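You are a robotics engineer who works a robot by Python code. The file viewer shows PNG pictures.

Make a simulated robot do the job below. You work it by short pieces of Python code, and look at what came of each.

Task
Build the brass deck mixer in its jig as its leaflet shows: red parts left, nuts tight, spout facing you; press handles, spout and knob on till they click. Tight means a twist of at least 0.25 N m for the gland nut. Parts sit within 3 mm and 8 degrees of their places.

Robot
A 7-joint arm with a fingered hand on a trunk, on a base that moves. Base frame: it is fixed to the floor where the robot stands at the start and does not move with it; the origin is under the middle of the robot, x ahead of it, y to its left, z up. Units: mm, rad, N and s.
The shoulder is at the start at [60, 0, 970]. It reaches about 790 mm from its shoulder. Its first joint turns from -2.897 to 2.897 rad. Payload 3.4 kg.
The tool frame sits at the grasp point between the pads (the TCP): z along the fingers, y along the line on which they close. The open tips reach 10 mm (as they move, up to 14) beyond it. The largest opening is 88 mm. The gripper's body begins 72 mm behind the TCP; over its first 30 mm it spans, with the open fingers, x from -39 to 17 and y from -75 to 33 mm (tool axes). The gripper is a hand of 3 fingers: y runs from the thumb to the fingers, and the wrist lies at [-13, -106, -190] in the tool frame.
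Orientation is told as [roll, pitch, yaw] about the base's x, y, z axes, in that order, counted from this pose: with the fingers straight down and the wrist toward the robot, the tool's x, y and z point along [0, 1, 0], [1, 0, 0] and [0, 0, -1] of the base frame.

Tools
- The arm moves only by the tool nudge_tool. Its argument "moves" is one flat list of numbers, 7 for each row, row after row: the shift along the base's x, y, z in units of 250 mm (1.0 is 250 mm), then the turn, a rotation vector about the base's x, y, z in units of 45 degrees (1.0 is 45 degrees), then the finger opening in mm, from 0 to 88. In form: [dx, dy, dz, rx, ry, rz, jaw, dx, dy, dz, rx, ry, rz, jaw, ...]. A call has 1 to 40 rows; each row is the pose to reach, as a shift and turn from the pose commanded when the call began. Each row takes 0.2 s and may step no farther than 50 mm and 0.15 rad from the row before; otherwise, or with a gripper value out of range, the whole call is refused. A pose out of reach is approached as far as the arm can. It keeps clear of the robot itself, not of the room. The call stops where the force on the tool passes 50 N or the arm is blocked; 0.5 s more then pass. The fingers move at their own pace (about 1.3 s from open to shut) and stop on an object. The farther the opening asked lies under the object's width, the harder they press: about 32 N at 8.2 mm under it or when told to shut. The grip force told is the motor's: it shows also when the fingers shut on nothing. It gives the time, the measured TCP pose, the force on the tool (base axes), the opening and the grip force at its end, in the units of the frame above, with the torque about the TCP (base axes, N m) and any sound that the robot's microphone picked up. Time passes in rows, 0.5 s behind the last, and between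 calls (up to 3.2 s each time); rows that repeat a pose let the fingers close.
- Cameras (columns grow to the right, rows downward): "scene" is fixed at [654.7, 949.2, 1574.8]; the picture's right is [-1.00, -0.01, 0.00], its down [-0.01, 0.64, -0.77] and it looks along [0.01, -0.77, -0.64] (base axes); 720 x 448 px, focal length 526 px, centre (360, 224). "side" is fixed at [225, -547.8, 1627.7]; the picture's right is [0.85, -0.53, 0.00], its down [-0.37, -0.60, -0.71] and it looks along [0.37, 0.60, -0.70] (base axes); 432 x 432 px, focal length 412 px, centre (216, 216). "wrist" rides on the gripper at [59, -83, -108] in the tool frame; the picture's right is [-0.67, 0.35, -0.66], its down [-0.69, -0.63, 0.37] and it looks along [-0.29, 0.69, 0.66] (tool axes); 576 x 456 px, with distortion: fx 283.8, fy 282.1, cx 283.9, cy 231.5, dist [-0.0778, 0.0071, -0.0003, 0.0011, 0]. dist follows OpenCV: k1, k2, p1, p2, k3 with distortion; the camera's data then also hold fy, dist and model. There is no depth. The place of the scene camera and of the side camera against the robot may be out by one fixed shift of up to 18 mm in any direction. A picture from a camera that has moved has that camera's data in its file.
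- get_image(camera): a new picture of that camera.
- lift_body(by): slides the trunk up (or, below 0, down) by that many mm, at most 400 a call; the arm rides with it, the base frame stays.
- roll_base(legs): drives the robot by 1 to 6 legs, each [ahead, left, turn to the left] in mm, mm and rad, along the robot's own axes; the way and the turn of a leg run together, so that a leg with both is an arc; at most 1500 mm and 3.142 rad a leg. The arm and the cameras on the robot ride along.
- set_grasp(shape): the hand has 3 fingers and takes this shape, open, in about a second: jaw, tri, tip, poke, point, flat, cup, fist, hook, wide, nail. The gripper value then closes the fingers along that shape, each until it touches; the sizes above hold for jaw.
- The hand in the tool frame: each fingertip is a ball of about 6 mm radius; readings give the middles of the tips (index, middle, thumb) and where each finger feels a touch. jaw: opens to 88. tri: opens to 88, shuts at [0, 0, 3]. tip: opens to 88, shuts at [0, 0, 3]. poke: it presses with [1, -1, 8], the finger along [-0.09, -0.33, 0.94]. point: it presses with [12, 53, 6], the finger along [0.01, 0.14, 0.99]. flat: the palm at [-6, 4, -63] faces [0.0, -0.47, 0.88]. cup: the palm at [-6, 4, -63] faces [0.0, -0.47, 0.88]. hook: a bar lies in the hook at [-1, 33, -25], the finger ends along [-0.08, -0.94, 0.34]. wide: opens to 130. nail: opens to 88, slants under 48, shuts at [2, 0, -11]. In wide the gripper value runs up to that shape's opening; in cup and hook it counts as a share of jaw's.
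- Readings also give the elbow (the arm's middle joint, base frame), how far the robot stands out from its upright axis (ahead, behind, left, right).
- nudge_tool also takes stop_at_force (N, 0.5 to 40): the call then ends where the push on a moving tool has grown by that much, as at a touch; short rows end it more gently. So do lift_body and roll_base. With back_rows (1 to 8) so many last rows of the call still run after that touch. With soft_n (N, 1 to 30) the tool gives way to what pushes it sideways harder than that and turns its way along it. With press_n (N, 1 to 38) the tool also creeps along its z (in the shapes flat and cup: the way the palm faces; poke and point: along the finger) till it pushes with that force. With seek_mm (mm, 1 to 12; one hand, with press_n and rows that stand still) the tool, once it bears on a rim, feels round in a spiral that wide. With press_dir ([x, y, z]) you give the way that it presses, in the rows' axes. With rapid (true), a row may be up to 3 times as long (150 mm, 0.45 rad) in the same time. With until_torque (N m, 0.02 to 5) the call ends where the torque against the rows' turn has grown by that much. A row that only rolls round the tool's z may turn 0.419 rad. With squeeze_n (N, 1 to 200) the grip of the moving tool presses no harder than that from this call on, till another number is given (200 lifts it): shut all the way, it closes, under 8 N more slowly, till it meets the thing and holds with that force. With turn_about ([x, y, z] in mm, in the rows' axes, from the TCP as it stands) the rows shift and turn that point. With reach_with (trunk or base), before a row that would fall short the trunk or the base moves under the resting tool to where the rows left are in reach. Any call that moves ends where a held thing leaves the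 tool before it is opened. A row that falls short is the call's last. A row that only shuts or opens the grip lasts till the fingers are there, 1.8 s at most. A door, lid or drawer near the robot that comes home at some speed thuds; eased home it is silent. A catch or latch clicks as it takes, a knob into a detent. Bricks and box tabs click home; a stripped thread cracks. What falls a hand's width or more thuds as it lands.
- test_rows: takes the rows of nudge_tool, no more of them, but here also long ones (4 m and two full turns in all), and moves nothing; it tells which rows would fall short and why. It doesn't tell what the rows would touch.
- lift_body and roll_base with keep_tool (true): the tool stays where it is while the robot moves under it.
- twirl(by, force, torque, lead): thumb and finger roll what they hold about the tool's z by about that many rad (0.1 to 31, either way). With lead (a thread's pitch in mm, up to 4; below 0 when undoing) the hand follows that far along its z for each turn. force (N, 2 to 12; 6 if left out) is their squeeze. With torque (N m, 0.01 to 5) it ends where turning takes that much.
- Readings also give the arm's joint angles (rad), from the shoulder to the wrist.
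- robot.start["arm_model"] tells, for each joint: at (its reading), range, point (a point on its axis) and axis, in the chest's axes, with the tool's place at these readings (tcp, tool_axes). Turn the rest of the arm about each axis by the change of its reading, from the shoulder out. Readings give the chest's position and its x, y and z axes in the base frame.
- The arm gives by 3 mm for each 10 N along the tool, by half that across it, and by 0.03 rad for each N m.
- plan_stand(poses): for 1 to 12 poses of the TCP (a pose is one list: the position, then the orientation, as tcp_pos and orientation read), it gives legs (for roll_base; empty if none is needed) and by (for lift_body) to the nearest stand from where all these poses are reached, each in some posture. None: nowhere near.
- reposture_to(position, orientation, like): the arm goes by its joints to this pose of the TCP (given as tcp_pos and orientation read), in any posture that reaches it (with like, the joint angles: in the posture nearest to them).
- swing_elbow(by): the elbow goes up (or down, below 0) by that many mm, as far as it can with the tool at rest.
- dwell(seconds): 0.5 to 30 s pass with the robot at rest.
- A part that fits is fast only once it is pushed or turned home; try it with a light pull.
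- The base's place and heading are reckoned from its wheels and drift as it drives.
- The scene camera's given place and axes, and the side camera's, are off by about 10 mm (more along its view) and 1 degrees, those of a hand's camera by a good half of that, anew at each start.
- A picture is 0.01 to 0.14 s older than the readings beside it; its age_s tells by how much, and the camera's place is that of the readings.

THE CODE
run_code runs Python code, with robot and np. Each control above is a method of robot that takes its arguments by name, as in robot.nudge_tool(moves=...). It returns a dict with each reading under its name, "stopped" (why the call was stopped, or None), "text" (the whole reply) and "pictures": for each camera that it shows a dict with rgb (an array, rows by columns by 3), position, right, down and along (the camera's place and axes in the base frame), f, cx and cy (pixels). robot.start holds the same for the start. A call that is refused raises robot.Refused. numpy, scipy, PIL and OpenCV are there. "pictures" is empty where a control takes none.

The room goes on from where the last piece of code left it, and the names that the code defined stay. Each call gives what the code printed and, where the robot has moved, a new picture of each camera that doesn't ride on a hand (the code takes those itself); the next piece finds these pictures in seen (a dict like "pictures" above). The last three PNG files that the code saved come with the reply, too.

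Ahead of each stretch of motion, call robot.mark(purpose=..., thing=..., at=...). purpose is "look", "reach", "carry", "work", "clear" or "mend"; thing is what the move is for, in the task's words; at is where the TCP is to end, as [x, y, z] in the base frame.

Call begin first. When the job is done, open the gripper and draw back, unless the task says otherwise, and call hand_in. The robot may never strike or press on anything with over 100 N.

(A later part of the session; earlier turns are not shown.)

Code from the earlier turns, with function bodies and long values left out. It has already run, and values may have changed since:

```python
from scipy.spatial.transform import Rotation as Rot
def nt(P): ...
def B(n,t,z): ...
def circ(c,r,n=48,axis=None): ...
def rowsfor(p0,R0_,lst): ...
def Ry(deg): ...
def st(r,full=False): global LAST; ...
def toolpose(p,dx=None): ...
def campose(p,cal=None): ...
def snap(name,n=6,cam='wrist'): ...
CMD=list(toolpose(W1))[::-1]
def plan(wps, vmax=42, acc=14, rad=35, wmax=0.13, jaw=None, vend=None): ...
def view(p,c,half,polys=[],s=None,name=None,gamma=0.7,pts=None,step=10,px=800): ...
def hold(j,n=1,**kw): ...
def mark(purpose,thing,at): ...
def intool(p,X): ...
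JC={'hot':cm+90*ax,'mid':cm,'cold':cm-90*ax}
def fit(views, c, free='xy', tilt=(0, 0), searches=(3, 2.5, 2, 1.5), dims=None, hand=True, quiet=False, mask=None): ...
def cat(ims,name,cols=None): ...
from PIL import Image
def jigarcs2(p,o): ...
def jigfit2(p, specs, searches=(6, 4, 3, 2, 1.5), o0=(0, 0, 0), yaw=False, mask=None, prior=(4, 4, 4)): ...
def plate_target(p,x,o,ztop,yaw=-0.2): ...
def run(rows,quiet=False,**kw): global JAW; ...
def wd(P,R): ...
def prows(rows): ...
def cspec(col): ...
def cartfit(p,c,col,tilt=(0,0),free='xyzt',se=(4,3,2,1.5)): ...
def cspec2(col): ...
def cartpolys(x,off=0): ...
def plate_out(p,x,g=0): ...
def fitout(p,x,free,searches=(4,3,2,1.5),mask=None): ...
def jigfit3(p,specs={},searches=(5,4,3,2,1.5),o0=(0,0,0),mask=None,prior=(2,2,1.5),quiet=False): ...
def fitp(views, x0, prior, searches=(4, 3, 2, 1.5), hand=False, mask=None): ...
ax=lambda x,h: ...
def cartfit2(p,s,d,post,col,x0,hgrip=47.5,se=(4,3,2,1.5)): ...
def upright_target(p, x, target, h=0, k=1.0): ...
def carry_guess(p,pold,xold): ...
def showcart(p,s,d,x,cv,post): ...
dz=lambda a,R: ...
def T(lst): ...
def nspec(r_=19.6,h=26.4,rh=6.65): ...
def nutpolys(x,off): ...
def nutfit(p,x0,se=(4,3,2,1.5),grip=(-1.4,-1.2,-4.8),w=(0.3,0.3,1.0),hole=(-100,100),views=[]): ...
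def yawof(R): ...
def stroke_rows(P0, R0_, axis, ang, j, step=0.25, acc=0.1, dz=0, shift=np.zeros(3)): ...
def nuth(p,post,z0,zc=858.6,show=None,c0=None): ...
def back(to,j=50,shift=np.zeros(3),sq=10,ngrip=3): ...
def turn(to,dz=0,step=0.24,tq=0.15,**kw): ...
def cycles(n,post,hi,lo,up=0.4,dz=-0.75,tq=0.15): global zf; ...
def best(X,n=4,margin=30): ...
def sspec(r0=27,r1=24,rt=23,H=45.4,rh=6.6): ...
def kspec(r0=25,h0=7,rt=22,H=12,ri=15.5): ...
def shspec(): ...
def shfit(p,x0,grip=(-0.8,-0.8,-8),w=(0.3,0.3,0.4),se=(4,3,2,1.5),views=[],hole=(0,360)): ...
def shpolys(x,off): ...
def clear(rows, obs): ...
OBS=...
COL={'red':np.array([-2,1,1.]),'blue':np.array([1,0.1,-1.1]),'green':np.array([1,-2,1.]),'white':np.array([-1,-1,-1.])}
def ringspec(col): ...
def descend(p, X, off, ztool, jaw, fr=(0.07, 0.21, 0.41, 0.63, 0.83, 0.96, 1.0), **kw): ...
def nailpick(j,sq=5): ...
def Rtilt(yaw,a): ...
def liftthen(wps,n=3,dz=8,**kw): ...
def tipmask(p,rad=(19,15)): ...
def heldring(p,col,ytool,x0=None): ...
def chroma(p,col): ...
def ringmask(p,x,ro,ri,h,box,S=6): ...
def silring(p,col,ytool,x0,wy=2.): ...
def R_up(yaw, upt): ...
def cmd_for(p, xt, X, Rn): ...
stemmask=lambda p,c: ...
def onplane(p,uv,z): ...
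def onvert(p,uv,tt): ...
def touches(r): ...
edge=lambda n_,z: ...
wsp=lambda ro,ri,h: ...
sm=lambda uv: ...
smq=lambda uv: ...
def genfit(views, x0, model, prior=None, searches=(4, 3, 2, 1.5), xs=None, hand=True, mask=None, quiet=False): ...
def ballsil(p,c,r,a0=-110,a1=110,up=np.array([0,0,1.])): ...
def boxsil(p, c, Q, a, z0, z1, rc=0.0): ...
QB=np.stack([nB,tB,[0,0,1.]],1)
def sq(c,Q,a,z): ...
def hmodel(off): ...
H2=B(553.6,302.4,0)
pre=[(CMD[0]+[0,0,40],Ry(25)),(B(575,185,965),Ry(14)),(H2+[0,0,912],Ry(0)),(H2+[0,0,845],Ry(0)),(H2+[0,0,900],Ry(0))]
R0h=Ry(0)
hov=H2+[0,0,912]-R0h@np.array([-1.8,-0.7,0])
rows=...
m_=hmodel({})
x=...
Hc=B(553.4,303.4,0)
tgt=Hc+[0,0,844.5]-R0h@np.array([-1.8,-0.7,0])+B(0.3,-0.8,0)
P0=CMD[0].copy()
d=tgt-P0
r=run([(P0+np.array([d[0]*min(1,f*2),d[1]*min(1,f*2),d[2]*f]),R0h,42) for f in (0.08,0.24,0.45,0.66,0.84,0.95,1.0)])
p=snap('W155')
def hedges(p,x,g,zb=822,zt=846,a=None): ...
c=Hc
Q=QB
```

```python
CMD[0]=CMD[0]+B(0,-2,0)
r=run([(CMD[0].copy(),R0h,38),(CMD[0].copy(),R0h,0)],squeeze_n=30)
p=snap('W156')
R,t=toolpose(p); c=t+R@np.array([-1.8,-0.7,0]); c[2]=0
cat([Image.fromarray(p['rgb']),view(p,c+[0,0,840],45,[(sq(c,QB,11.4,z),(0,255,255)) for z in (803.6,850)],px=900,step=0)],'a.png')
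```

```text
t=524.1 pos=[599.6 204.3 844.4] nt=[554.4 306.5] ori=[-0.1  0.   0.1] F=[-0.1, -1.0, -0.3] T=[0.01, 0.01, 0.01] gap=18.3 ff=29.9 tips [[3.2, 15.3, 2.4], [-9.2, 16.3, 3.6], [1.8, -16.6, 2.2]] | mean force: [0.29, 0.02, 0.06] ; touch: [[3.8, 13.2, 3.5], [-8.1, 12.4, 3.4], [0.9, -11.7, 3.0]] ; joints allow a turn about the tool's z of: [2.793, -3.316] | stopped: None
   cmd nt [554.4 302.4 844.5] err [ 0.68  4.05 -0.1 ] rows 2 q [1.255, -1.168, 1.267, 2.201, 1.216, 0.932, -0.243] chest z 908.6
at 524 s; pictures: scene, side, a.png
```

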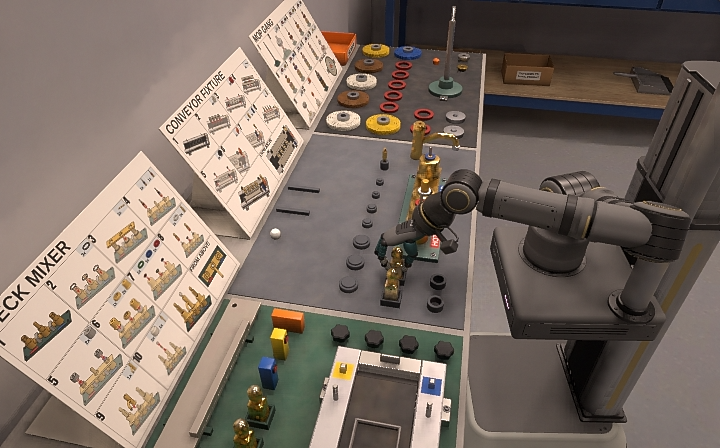

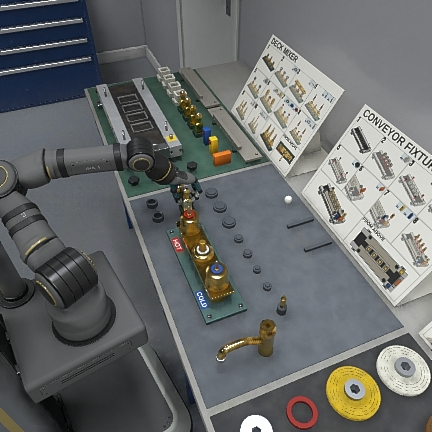

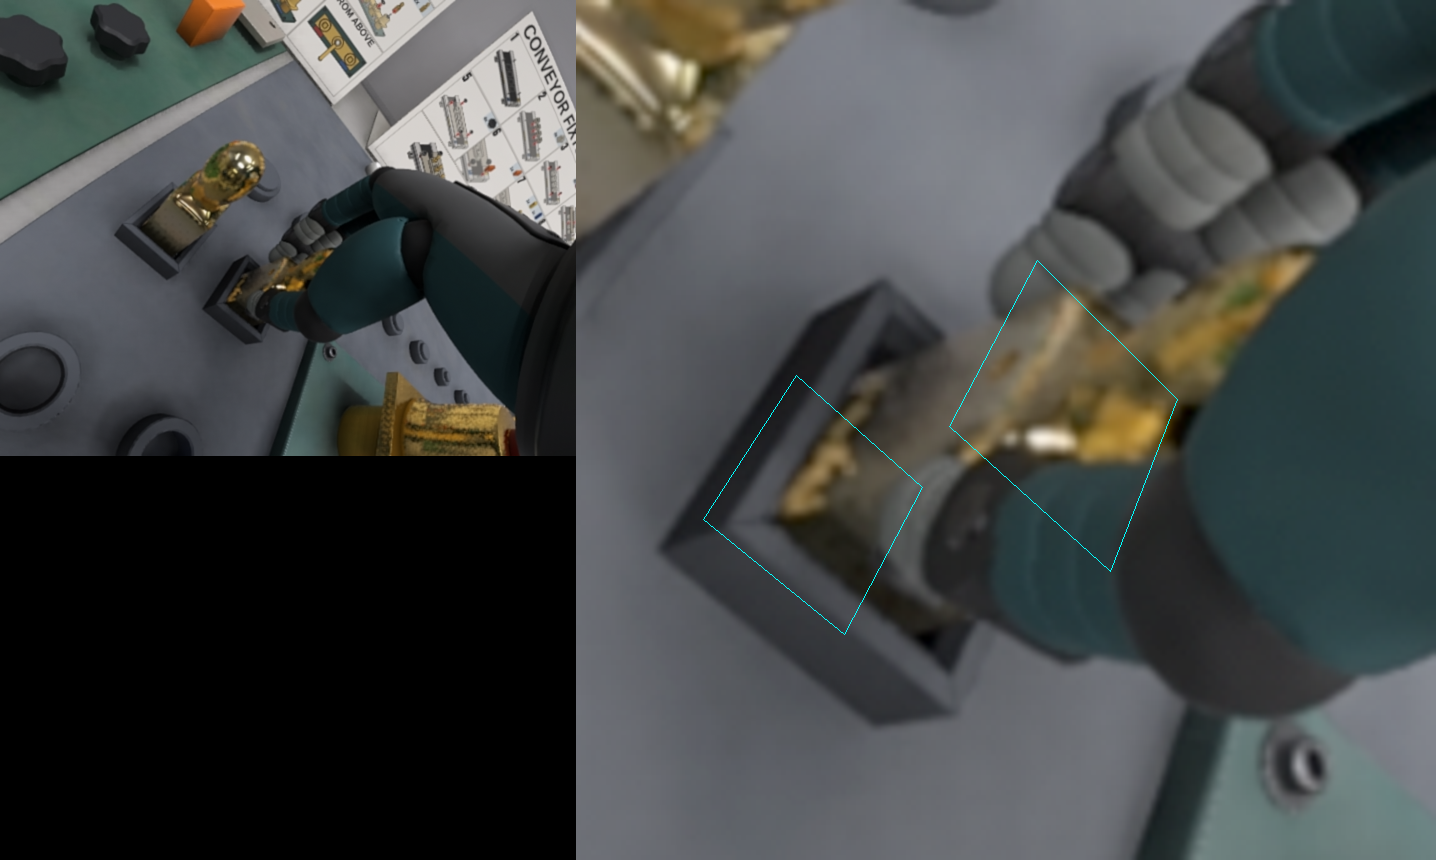

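```python
P0=CMD[0].copy(); off=np.array([-4.2,0,40.8])
tgt=B(523.1,2.6,947)-R0h@off
rows=plan([(P0+B(0,3,45),R0h,18),(B(592,200,950),R0h,60),(B(560,60,1000),R0h,40),(tgt,R0h)],vmax=40,acc=11)
prows(rows)
print(robot.test_rows(moves=rowsfor(CMD[0],CMD[1],rows))['text'].split('\nfingertips')[0])
for k in ['hotstem','hotsh','spig','coldstem']:
    n_,t_,r_,z_=OBS[k]; dd=[]
    for P,R,j in rows:
        b=nt(P+R@off); dh=np.hypot(b[0]-n_,b[1]-t_)-r_-16; dv=b[2]-z_; dd.append(np.hypot(dh,dv) if dh>0 and dv>0 else max(dh,dv))
    print(k,np.round(min(dd)),np.argmin(dd))
clear(rows,{k:OBS[k] for k in ['hotstem','hotsh','h1']})
```

```text
[554.4 303.  853. ] yaw -0.0 j 0 wd 295
[554.4 304.2 872.6] yaw -0.0 j 0 wd 296
[559.4 291.3 897.5] yaw -0.0 j 0 wd 292
[570.5 260.3 915.4] yaw -0.0 j 0 wd 284
[580.4 228.4 933.2] yaw -0.0 j 0 wd 278
[584.5 194.6 949.6] yaw -0.0 j 0 wd 270
[582.2 159.8 964.1] yaw -0.0 j 0 wd 259
[574.8 124.9 976.8] yaw -0.0 j 0 wd 248
[566.7  90.1 989.1] yaw -0.0 j 0 wd 241
[553.9  55.5 995.2] yaw -0.0 j 0 wd 235
[538.9  29.6 993. ] yaw -0.0 j 0 wd 228
[527.9  13.7 989.4] yaw -0.0 j 0 wd 225
[523.1   6.8 987.8] yaw -0.0 j 0 wd 224
every row is in reach
hotstem 41.0 5
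hotsh 21.0 5
spig 45.0 7
coldstem 9.0 12
   clearance hotstem 19 (5, array([ -2., -40.,  10.]))
   clearance hotsh 16 (4, array([-24., -40.,  10.]))
   clearance h1 39 (1, array([20., 40., 10.]))
at 524 s; pictures: scene, side
```

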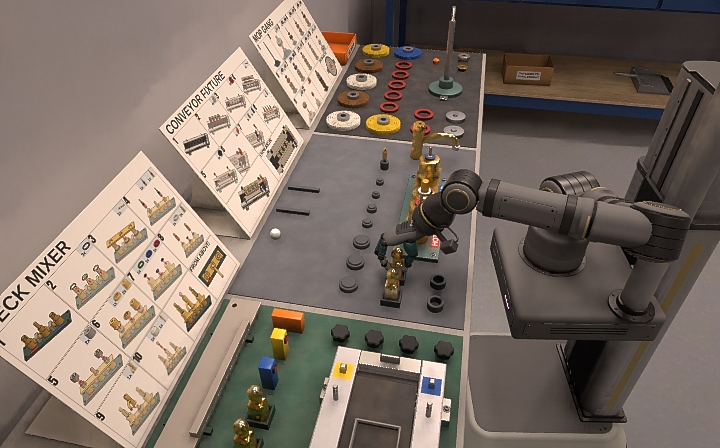

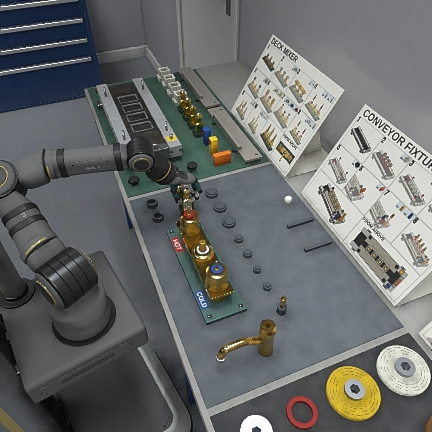

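```python
rows=plan([(P0+B(0,3,48),R0h,18),(B(598,205,962),R0h,60),(B(560,60,1002),R0h,40),(tgt,R0h)],vmax=40,acc=11)
mark('carry','handle',B(523.1,2.6,953))
r=run(rows)
p=snap('W157'); sS=snap('S20',cam='scene'); sD=snap('D20',cam='side')
jigfit3(p,{'mid':[('L',9,885,9,902,1,0),('L',9,885,9,902,-1,0),(6.87,905,-80,80,-1)]}); print(nt(p['post']['cold']))
R,t=toolpose(p); c=t+R@off
ov=[(sq(c,QB,11.4,z),(0,255,255)) for z in (0,46.4)]+[circ(p['post']['cold']+[0,0,938],3.45)]
cat([Image.fromarray(p['rgb']),view(p,c,45,ov,px=800,step=0),view(sS,c+[0,0,10],60,ov,px=650,step=0),view(sD,c+[0,0,10],60,ov,px=650,step=0)],'a.png',2)
```

```text
t=527.1 pos=[514.6 -83.  988.7] nt=[521.2   8.7] ori=[ 0.1 -0.1 -0.1] F=[0.0, 0.2, -2.7] T=[0.0, 0.01, 0.01] gap=17.2 ff=30.2 tips [[3.2, 15.3, 2.4], [-9.2, 16.3, 3.6], [0.4, -14.5, 1.9]] | touch: [[3.3, 12.7, 3.2], [-9.3, 11.2, 3.3], [-0.6, -12.2, 2.0]] ; joints allow a turn about the tool's z of: [2.618, -2.094] | stopped: None
   cmd nt [523.1   6.8 987.8] err [-1.55  2.24  0.9 ] rows 13 q [1.574, -0.634, 0.571, 2.089, 0.855, 1.218, -0.991] chest z 908.9
jig offset nt [ 3.7  -0.56 -7.78] yaw -0.02 res 0.37 n 145 tool rel. jig [517.67  10.39 996.23] cmd [523.1   6.8 987.8]
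[526.62   2.61  -7.78]
at 527 s; pictures: scene, side, a.png
```

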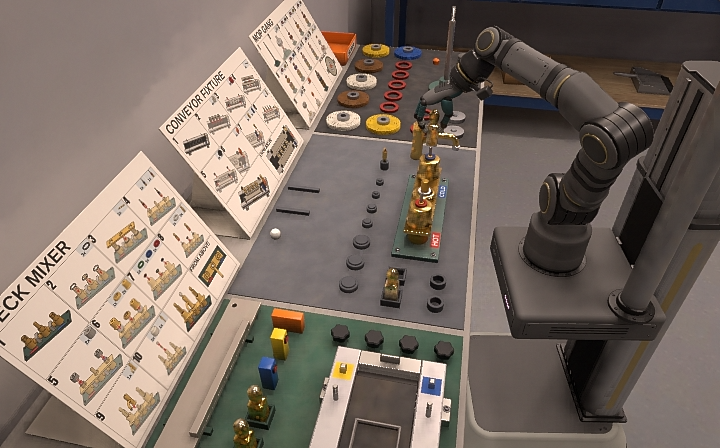

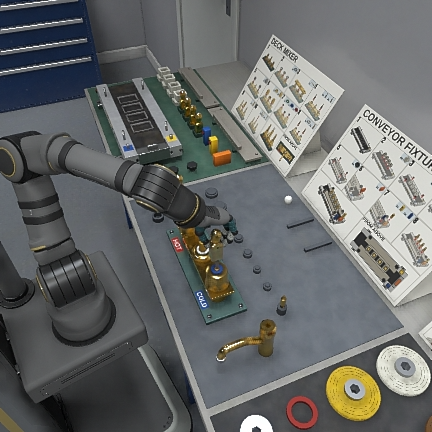

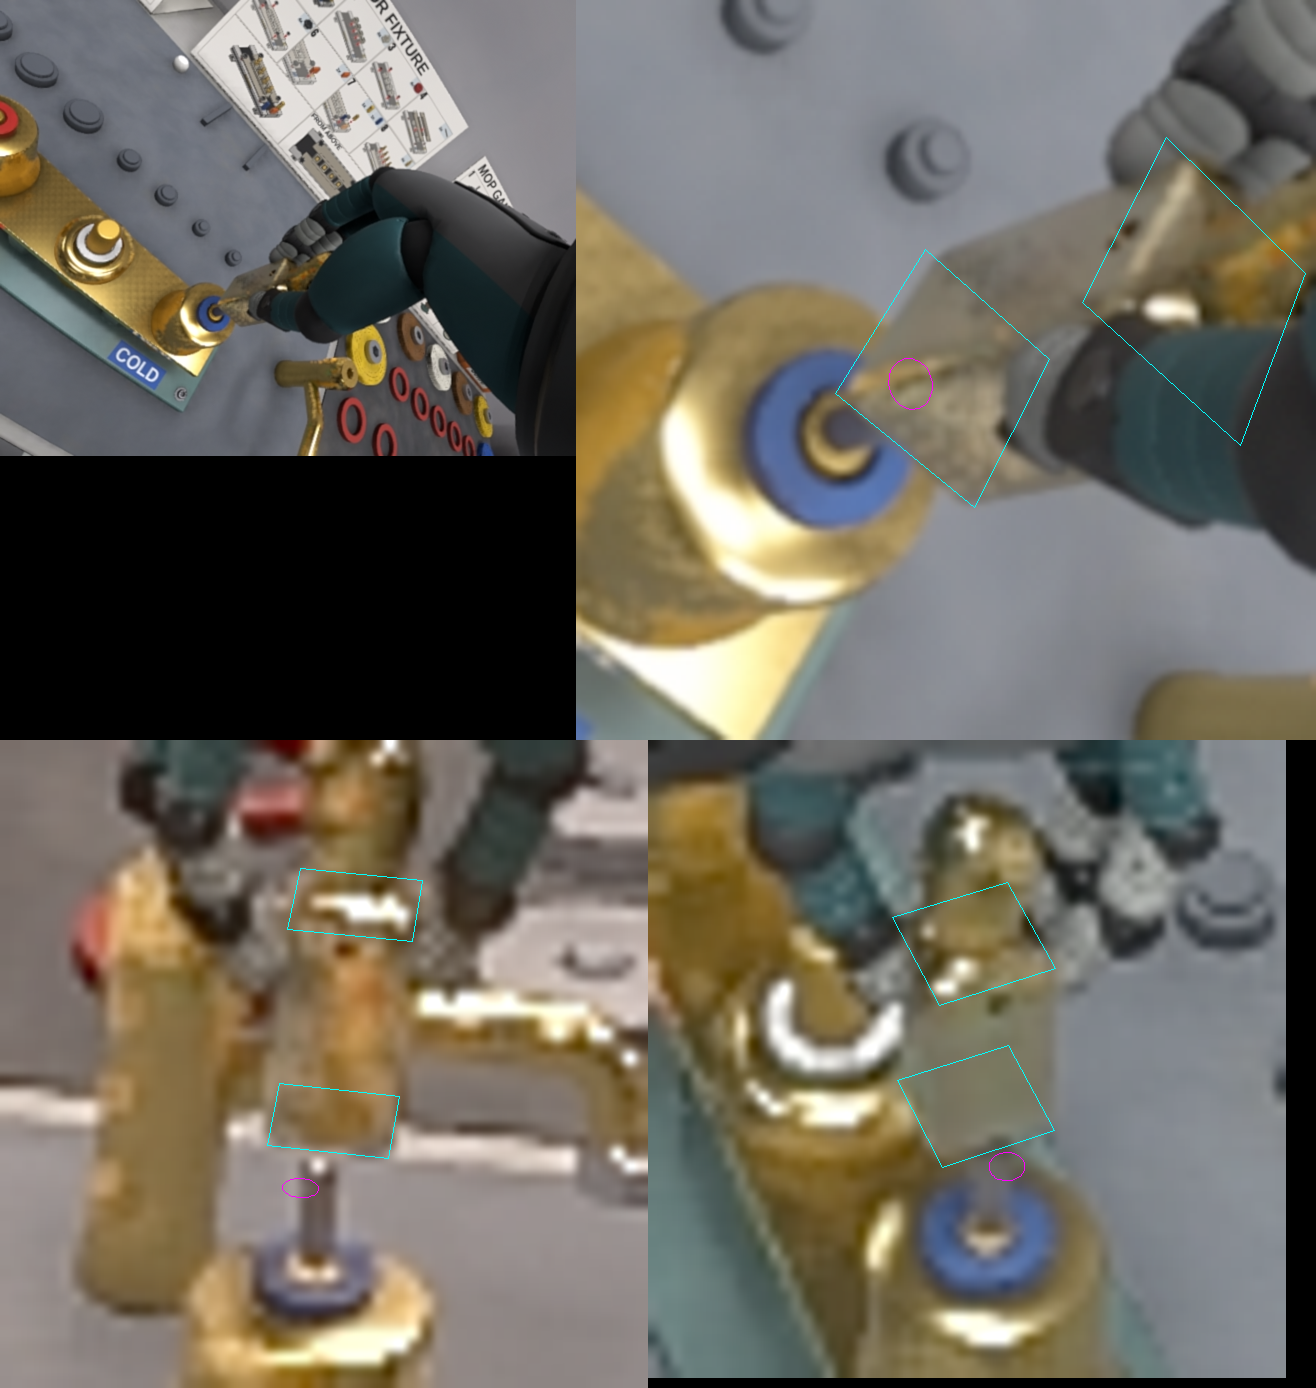

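```python
def hQ(x): return Rot.from_rotvec([x[3],x[4],0]).as_matrix()@QB@Rot.from_euler('z',x[5]).as_matrix()
def handle_model(off={},top=True):
    def m(p,x,g):
        c=x[:3]+off.get(p['name'],0); Q=hQ(x); a=x[6]+g
        out=[(L,0) for L in boxsil(p,c,Q,a,2,30 if p['cam']=='wrist' else 28,0.8)]
        cam=(campose(p)[1]-c)@Q; f=np.linspace(-0.85,0.85,16)*x[6]
        for k in (0,1):
            if abs(cam[k])>x[6]+0.25*abs(cam[1-k]) or p['cam']=='wrist':
                L=np.zeros((16,3)); L[:,k]=np.sign(cam[k])*(a-0.25); L[:,1-k]=f; L[:,2]=0.25; out.append((c+L@Q.T,0))
        return out
    return m
def postfit(p,key,col,quiet=False):
    c0=JC[key]*[1,1,0]
    if p['cam']=='wrist':
        sp=[(12.6,911.7,-130,130,tuple(COL[col])),(6.3,911.7,-80,80,tuple(-COL[col])),(5.2,914,-80,80,-1)]
    else: sp=[(12.6,911.7,60,120,tuple(COL[col])),(12.6,911.7,-120,-60,tuple(COL[col])),(12.6,907.8,-60,60,tuple(COL[col])),('L',3.45,920,3.45,934,1,0),('L',3.45,920,3.45,934,-1,0)]
    return fit([(p,sp)],c0,'xy',searches=(4,3,2,1.5),mask=tipmask(p) if p['cam']=='wrist' else None,quiet=quiet)
xp,cp=postfit(p,'cold','blue'); xS,cS=postfit(sS,'cold','blue'); xD,cD=postfit(sD,'cold','blue')
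offs={sS['name']:xS[:3]-xp[:3],sD['name']:xD[:3]-xp[:3]}
ym=(np.mean([t_[1] for t_ in touches(r)[:2]])+touches(r)[2][1])/2
pri=lambda y:np.array([(intool(p,y[:3]+hQ(y)[:,2]*38)[1]-ym)*1.5,(y[6]-11.3)*3,y[5]*20,(intool(p,y[:3])[2]-40.6)*1.0])
x0=np.array(list(c)+[0,0,0,11.3]); XS=[1,1,1,0.02,0.02,0.03,0.5]
def hrep(p,x): print('foot nt',nt(x[:3]),'tilt(nt)',np.degrees(nt(hQ(x)[:,2])[:2]),'yaw %.1f'%np.degrees(x[5]),'a %.2f'%x[6],'in tool',intool(p,x[:3]),'at grip',intool(p,x[:3]+hQ(x)[:,2]*38))
x1=genfit([p],x0,handle_model(),pri,xs=XS,mask=tipmask,quiet=True); hrep(p,x1)
x=genfit([p,sS,sD],x1,handle_model(offs),pri,xs=XS,mask=tipmask,quiet=True); hrep(p,x)
hm=handle_model(offs)
cat([view(p,c,40,[C for C,_ in hm(p,x,0)]+cp[0],px=800,step=0),view(sS,c,50,[C for C,_ in hm(sS,x,0)]+cS[0],px=500,step=0),view(sD,c,50,[C for C,_ in hm(sD,x,0)]+cD[0],px=500,step=0)],'a.png')
```

```text
fit nt [522.23   1.5    0.  ]  in tool [ -8.91  -0.48 988.44]  res 0.35 n 133
fit nt [522.81   2.3    0.  ]    res 0.24 n 89
fit nt [522.65   3.02   0.  ]    res 0.14 n 90
foot nt [520.33   5.66 947.71] tilt(nt) [ 1.4  -2.23] yaw -0.5 a 11.07 in tool [-4.19 -1.09 40.73] at grip [-5.64 -0.11  2.77]
foot nt [520.87   4.76 947.53] tilt(nt) [ 0.77 -1.96] yaw -2.0 a 11.55 in tool [-5.08 -0.55 40.92] at grip [-6.36  0.01  2.94]
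at 527 s; pictures: a.png
```

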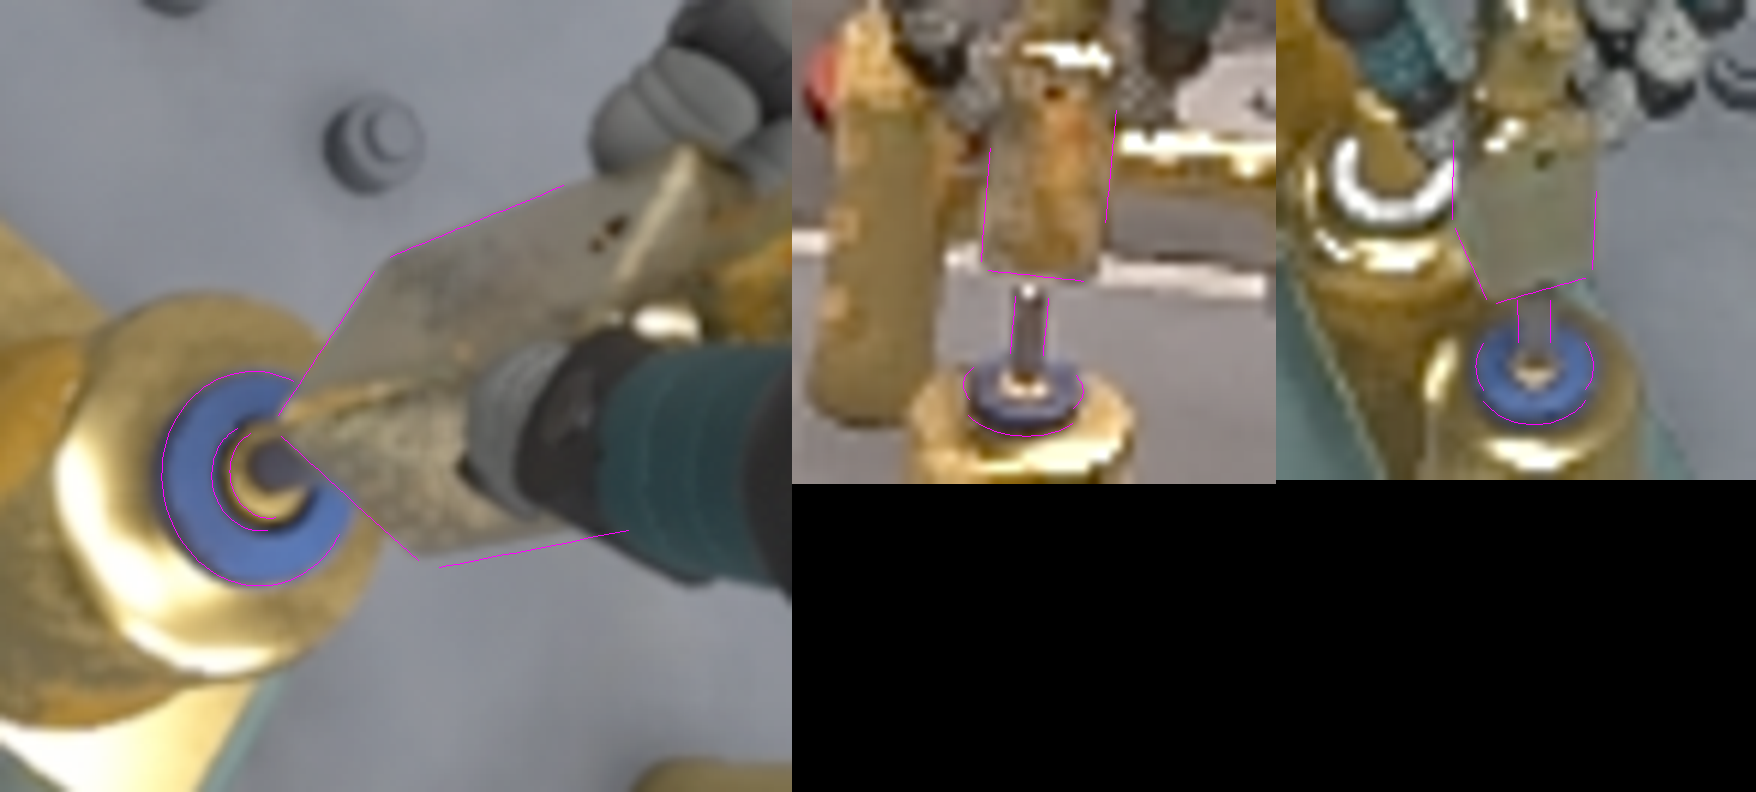

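```python
xh=(x+x1)/2; xh[:3]=B(520.5,5.4,947.6)
def straighten(p,x,k=1.,kyaw=0.5):
    nz=hQ(x)[:,2]; return Rot.from_rotvec(np.cross(nz,[0,0,1.])*k+[0,0,-x[5]*kyaw]).as_matrix()@p['cmd'][1]
def hcarry(p,p0,x0):
    R0_,t0_=toolpose(p0); R,t=toolpose(p); D=R@R0_.T; y=x0.copy(); y[:3]=t+D@(x0[:3]-t0_)
    Q=D@hQ(x0); rv=np.cross([0,0,1.],Q[:,2]); y[3:5]=rv[:2]; M=QB.T@Rot.from_rotvec(rv).as_matrix().T@Q; y[5]=np.arctan2(M[1,0],M[0,0]); return y
Rn=straighten(p,xh); xt=intool(p,xh[:3])
tg=cmd_for(p,xt,xp[:3]+[0,0,941.5],Rn); P0=CMD[0].copy(); d=tg-P0
r=run([(P0+d*[0.7,0.7,0.3],Rn,0),(P0+d*[1,1,0.7],Rn,0),(tg,Rn,0)])
def hlook(name,p0,x0,key,col,far=None):
    p=snap(name); xp,cp=postfit(p,key,col); tc=touches(LAST); ym=(np.mean([t_[1] for t_ in tc[:2]])+tc[2][1])/2 if len(tc)==3 else 0
    pri=lambda y:np.array([(intool(p,y[:3]+hQ(y)[:,2]*38)[1]-ym)*1.5,(y[6]-11.2)*4,y[5]*20,(intool(p,y[:3])[2]-intool(p0,x0[:3])[2])*1.0])
    g=hcarry(p,p0,x0); print('carried',nt(g[:3]))
    x=genfit([p],g,handle_model(),pri,xs=XS,mask=tipmask,quiet=True,searches=(3,2,1.5)); hrep(p,x)
    ims=[view(p,x[:3],36,[C for C,_ in handle_model()(p,x,0)]+cp[0],px=800,step=0)]
    if far:
        a=snap('S'+far,cam='scene'); b=snap('D'+far,cam='side'); xS,cS=postfit(a,key,col); xD,cD=postfit(b,key,col)
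        offs={a['name']:xS[:3]-xp[:3],b['name']:xD[:3]-xp[:3]}; hm=handle_model(offs)
        y=genfit([a,b],x,hm,lambda y:np.array([(y[2]-x[2])*3,(y[6]-11.3)*3,(y[5]-x[5])*100,(y[3]-x[3])*60,(y[4]-x[4])*60]),xs=XS,quiet=True,searches=(3,2)); print('far:'); hrep(p,y)
        ims+=[view(a,x[:3],45,[C for C,_ in hm(a,y,0)]+cS[0],px=500,step=0),view(b,x[:3],45,[C for C,_ in hm(b,y,0)]+cD[0],px=500,step=0)]
    print('foot-post',nt(x[:3]-xp[:3])); cat(ims,'a.png'); return p,x,xp
p,x,xp=hlook('W158',p,xh,'cold','blue','21')
```

```text
t=528.1 pos=[517.  -84.5 982.2] nt=[523.8   7.7] ori=[-1.9 -1.   0.5] F=[-0.7, 0.2, -2.7] T=[-0.01, -0.04, 0.0] gap=17.2 ff=29.8 tips [[3.2, 15.3, 2.4], [-9.2, 16.3, 3.6], [0.4, -14.5, 1.9]] | touch: [[2.4, 12.9, 3.6], [-8.8, 12.3, 2.8], [-0.1, -11.5, 1.5]] ; joints allow a turn about the tool's z of: [2.618, -2.094] | stopped: None
   cmd nt [524.     4.39 981.52] err [0.38 3.27 0.68] rows 3 q [1.557, -0.651, 0.565, 2.128, 0.866, 1.175, -1.03] chest z 908.9
fit nt [523.27   1.73   0.  ]  in tool [ 27.21 -16.53 980.9 ]  res 0.37 n 139
carried [522.69   2.   940.72]
foot nt [522.55   2.37 940.66] tilt(nt) [ 1.54 -1.22] yaw 0.2 a 11.10 in tool [-4.08 -1.06 40.89] at grip [-6.18  0.61  2.98]
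fit nt [522.77   2.91   0.  ]    res 0.17 n 83
fit nt [522.54   2.87   0.  ]    res 0.13 n 84
far:
foot nt [523.06   2.3  940.78] tilt(nt) [ 1.54 -1.22] yaw 0.1 a 11.40 in tool [-4.16 -0.54 40.79] at grip [-6.26  1.13  2.88]
foot-post [ -0.72   0.63 940.66]
at 528 s; pictures: scene, side, a.png
```

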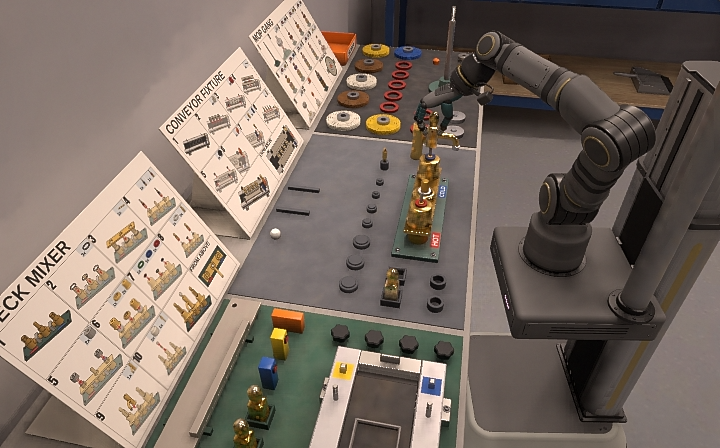

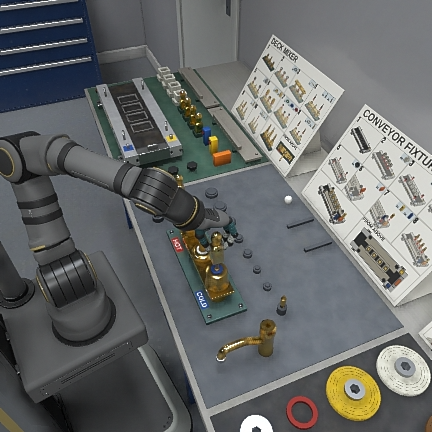

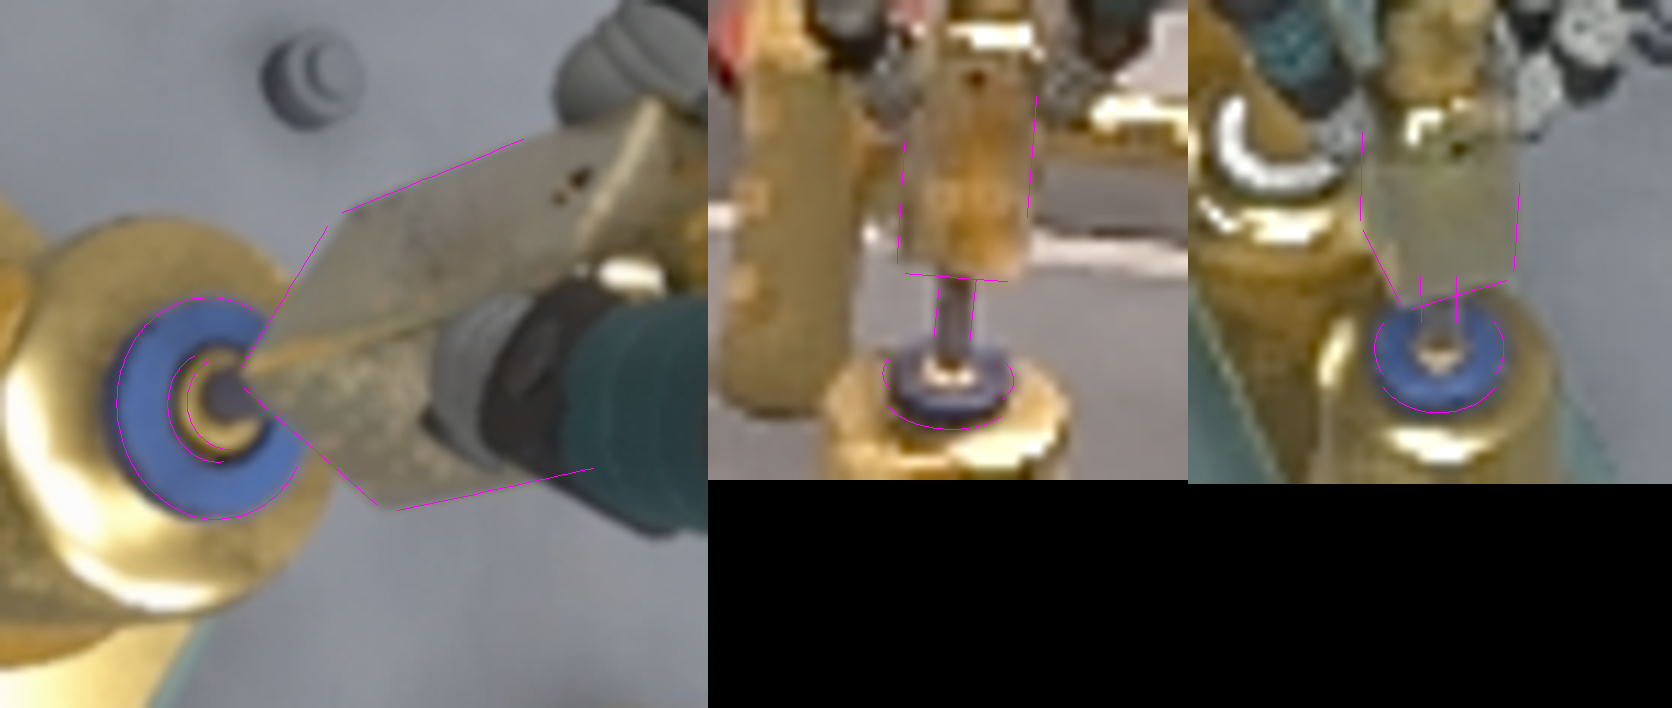

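```python
P0=CMD[0].copy()+B(0.3,0.2,0)
r=run([(P0-[0,0,z],CMD[1],0) for z in (2,4.5,8,12,16,20,24,27,29.5)],stop_at_force=5)
p,x,xp=hlook('W159',p,x,'cold','blue','22')
```

```text
t=530.3 pos=[514.7 -81.7 960.8] nt=[521.  10.] ori=[-1.8 -0.9  0.5] F=[-4.9, 4.9, -3.2] T=[0.02, -0.04, -0.1] gap=14.6 ff=29.8 tips [[3.7, 0.8, -1.1], [-8.8, 20.0, 3.5], [-6.2, -11.5, 1.3]] | touch: [[0.1, 0.4, 4.7], [-9.1, 16.9, 3.6], [-6.3, -7.8, 0.9]] ; joints allow a turn about the tool's z of: [2.793, -2.269] ; stopped in row 8: the force on the tool changed by as much as was asked; the commanded pose now lies on the row's line, as far along as the tool got | stopped: stopped in row 8: the force on the tool changed by as much as was asked; the commanded pose now lies on the row's line, as far along as the tool got
   cmd nt [521.05  10.03 960.8 ] err [0. 0. 0.] rows 9 q [1.527, -0.651, 0.572, 2.197, 0.881, 1.114, -1.054] chest z 909.7
fit nt [522.53   2.47   0.  ]  in tool [ 22.82 -14.79 960.9 ]  res 0.48 n 104
carried [520.81   5.21 920.5 ]
foot nt [522.96   2.87 920.66] tilt(nt) [-1.93 -0.09] yaw -1.2 a 11.22 in tool [-6.44  1.08 40.84] at grip [-7.71  0.44  2.87]
fit nt [523.08   3.76   0.  ]    res 0.36 n 65
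fit nt [522.32   2.22   0.  ]    res 0.08 n 65
far:
foot nt [523.04   2.99 920.79] tilt(nt) [-1.57 -0.17] yaw -1.2 a 11.38 in tool [-6.33  1.17 40.71] at grip [-7.66  0.76  2.74]
foot-post [  0.43   0.4  920.66]
at 530 s; pictures: scene, side, a.png
```

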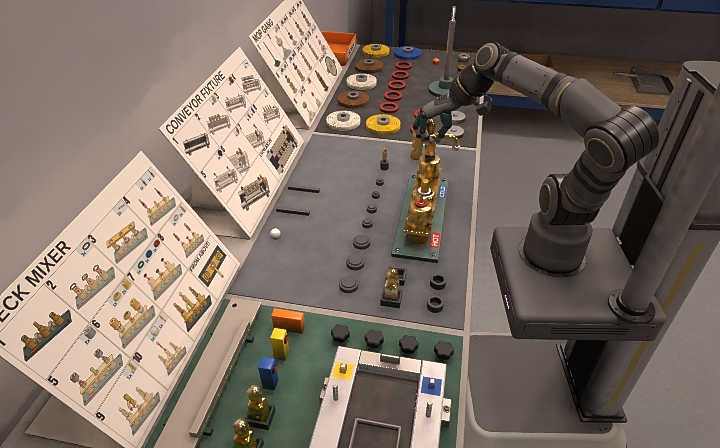

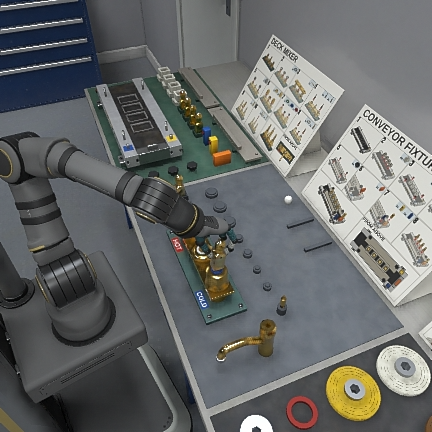

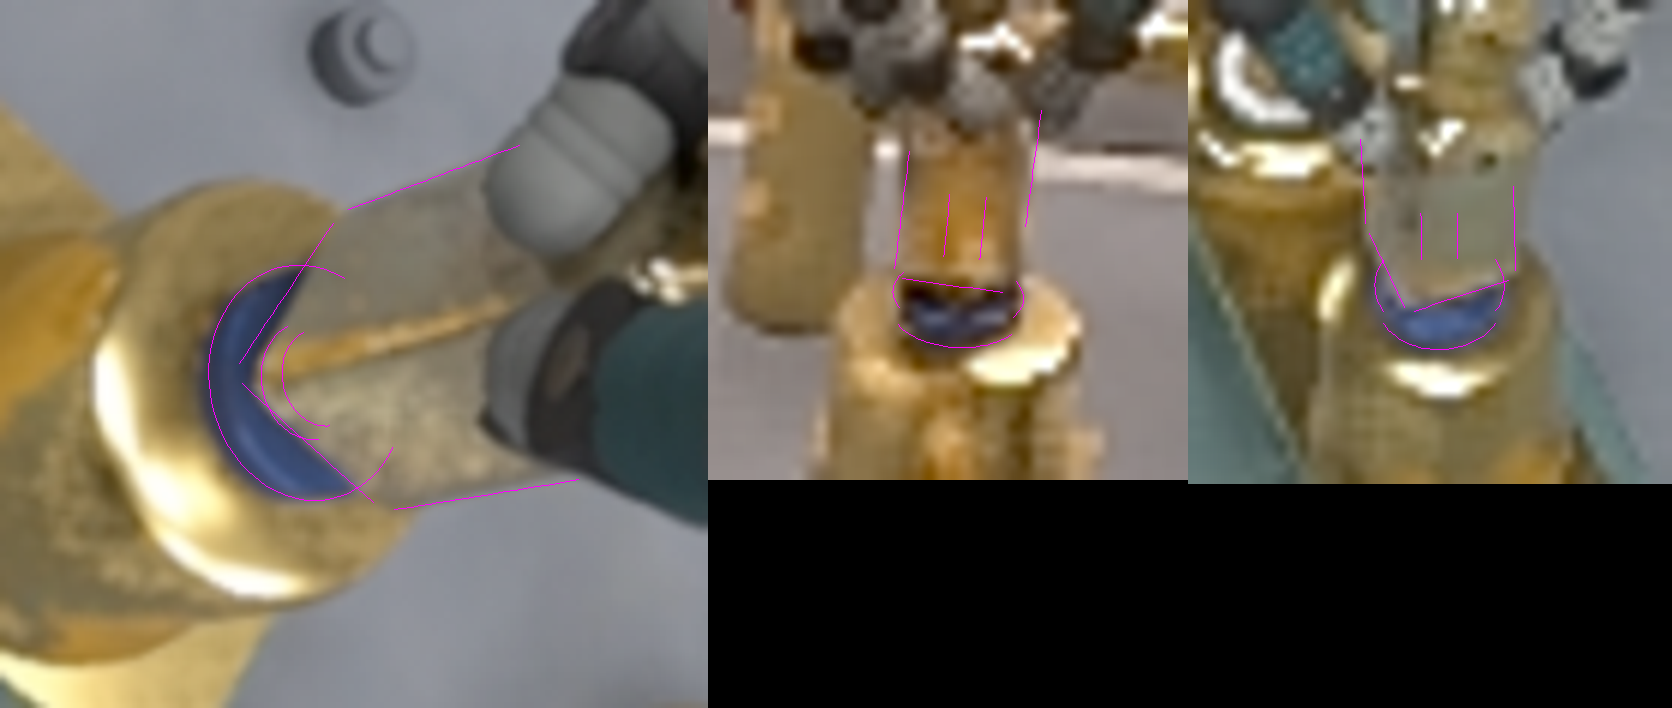

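```python
mark('mend','handle',B(523.5,4.5,955))
r=hold(38,1)
p0=p; x0=x.copy(); p=snap('W160')
xp,cp=fit([(p,[(12.6,911.7,-80,80,tuple(COL['blue']))])],xp[:3],'xy',searches=(3,2,1.5))
def hfit_on(p,xp,z0,yaw0=0):
    out=[]
    for dz in (0,-3,-6):
        g=np.array([xp[0],xp[1],z0+dz,0,0,yaw0,11.2])
        pri=lambda y:np.array([(y[0]-xp[0])*3,(y[1]-xp[1])*3,y[3]*60,y[4]*60,(y[6]-11.2)*4])
        y=genfit([p],g,handle_model(),pri,xs=XS,mask=tipmask,quiet=True,searches=(4,3,2,1.5)); hrep(p,y); out.append(y)
    return out
o=hfit_on(p,xp,920)
sS=snap('S23',cam='scene'); sD=snap('D23',cam='side')
cat([view(p,o[1][:3],36,[C for C,_ in handle_model()(p,o[1],0)]+cp[0],px=800,step=0),view(sS,o[1][:3],45,px=500,step=0),view(sD,o[1][:3],45,px=500,step=0)],'a.png')
```

```text
t=532.6 pos=[516.1 -81.2 960.5] nt=[522.3  10.8] ori=[-1.5 -0.9  0.6] F=[0.3, 0.1, 0.5] T=[0.0, 0.01, -0.01] gap=37.7 ff=0.0 tips [[5.5, 23.9, 2.9], [-8.6, 26.1, 2.6], [0.1, -25.8, 1.4]] | mean force: [-0.03, 0.22, -0.56] ; joints allow a turn about the tool's z of: [2.793, -2.269] | stopped: None
   cmd nt [521.05  10.03 960.8 ] err [ 1.4  0.5 -0.3] rows 1 q [1.522, -0.653, 0.571, 2.201, 0.883, 1.115, -1.054] chest z 908.9
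fit nt [520.78   3.35   0.  ]  in tool [ 19.49 -16.67 959.79]  res 0.13 n 39
foot nt [520.72   3.25 920.87] tilt(nt) [-0.01 -0.06] yaw -4.3 a 11.11 in tool [-6.49 -1.51 39.41] at grip [-7.6  -0.88  1.43]
foot nt [520.81   3.4  914.65] tilt(nt) [0.03 0.02] yaw -11.0 a 11.22 in tool [-6.17 -1.51 45.62] at grip [-7.22 -0.86  7.64]
foot nt [520.8    3.35 910.07] tilt(nt) [0.05 0.07] yaw -10.9 a 11.13 in tool [-6.08 -1.61 50.2 ] at grip [-7.11 -0.95 12.22]
at 533 s; pictures: scene, side, a.png
```

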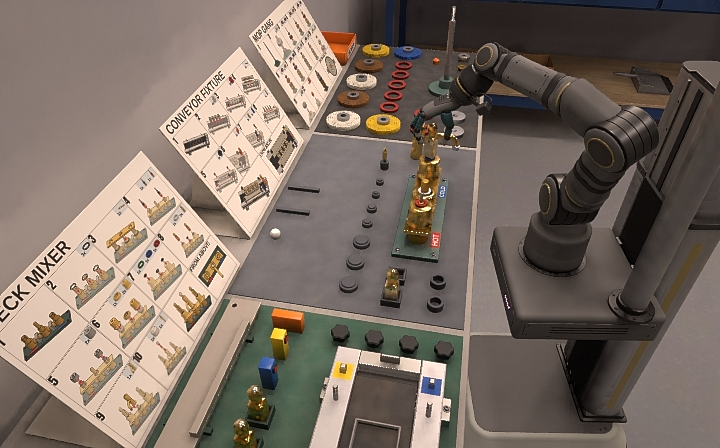

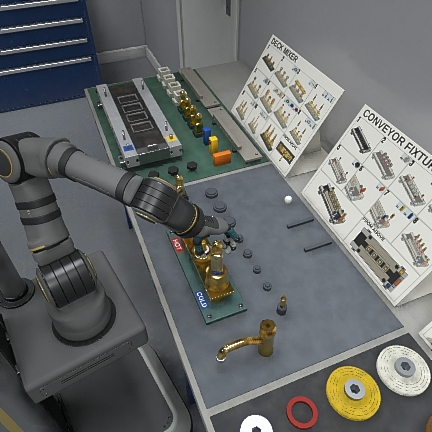

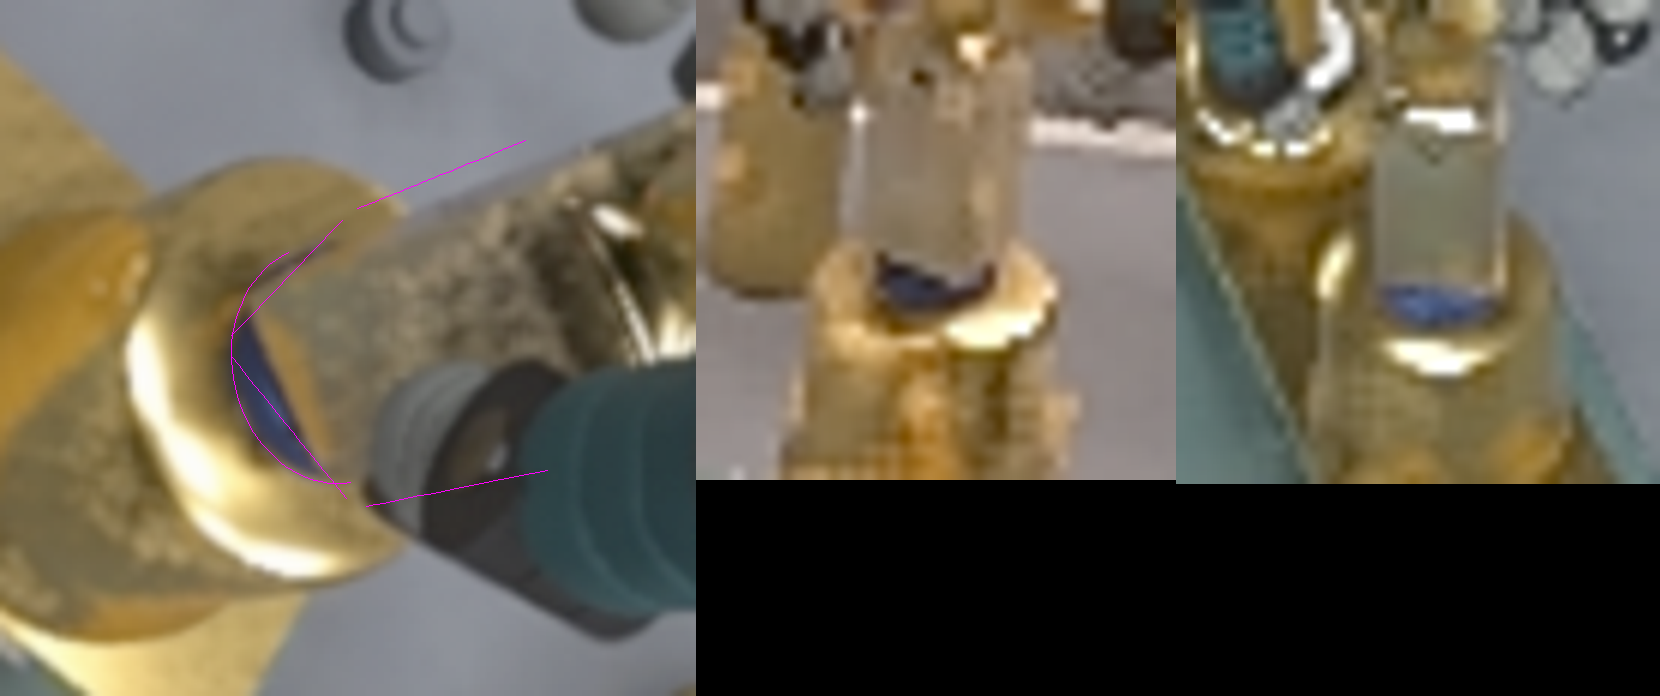

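```python
jigfit3(p,{'mid':[('L',9,885,9,902,1,0),('L',9,885,9,902,-1,0),(6.87,905,-80,80,-1)]}); print(nt(p['post']['cold']))
xq=p['post']['cold']*[1,1,0]
o=hfit_on(p,xq,919,np.radians(-25))
offs={sS['name']:B(522.7,2.9,0)-xq,sD['name']:B(522.55,2.9,0)-xq}; hm=handle_model(offs)
pri=lambda y:np.array([(y[0]-xq[0])*3,(y[1]-xq[1])*3,y[3]*60,y[4]*60,(y[6]-11.2)*4])
x=genfit([p,sS,sD],o[1],hm,pri,xs=XS,mask=tipmask,quiet=True,searches=(3,2,1.5)); hrep(p,x)
cat([view(q,x[:3]+[0,0,10],40,[C for C,_ in hm(q,x,0)],px=s_,step=0) for q,s_ in ((p,800),(sS,500),(sD,500))],'a.png')
```

```text
jig offset nt [ 0.1  -1.17 -0.25] yaw 0.03 res 0.16 n 122 tool rel. jig [521.41  12.02 960.36] cmd [521.05  10.03 960.8 ]
[523.1    2.01  -0.25]
foot nt [523.13   2.05 917.38] tilt(nt) [0.05 0.09] yaw -29.0 a 11.23 in tool [-7.61  0.83 42.97] at grip [-8.61  1.49  4.99]
foot nt [523.04   1.94 913.12] tilt(nt) [0.09 0.19] yaw -28.2 a 11.20 in tool [-7.6   0.68 47.23] at grip [-8.55  1.37  9.24]
foot nt [523.04   1.94 913.12] tilt(nt) [0.09 0.19] yaw -28.2 a 11.20 in tool [-7.6   0.68 47.23] at grip [-8.54  1.37  9.25]
foot nt [522.97   1.98 913.26] tilt(nt) [0.1 0.1] yaw -27.8 a 11.17 in tool [-7.56  0.6  47.09] at grip [-8.56  1.29  9.11]
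at 533 s; pictures: a.png
```

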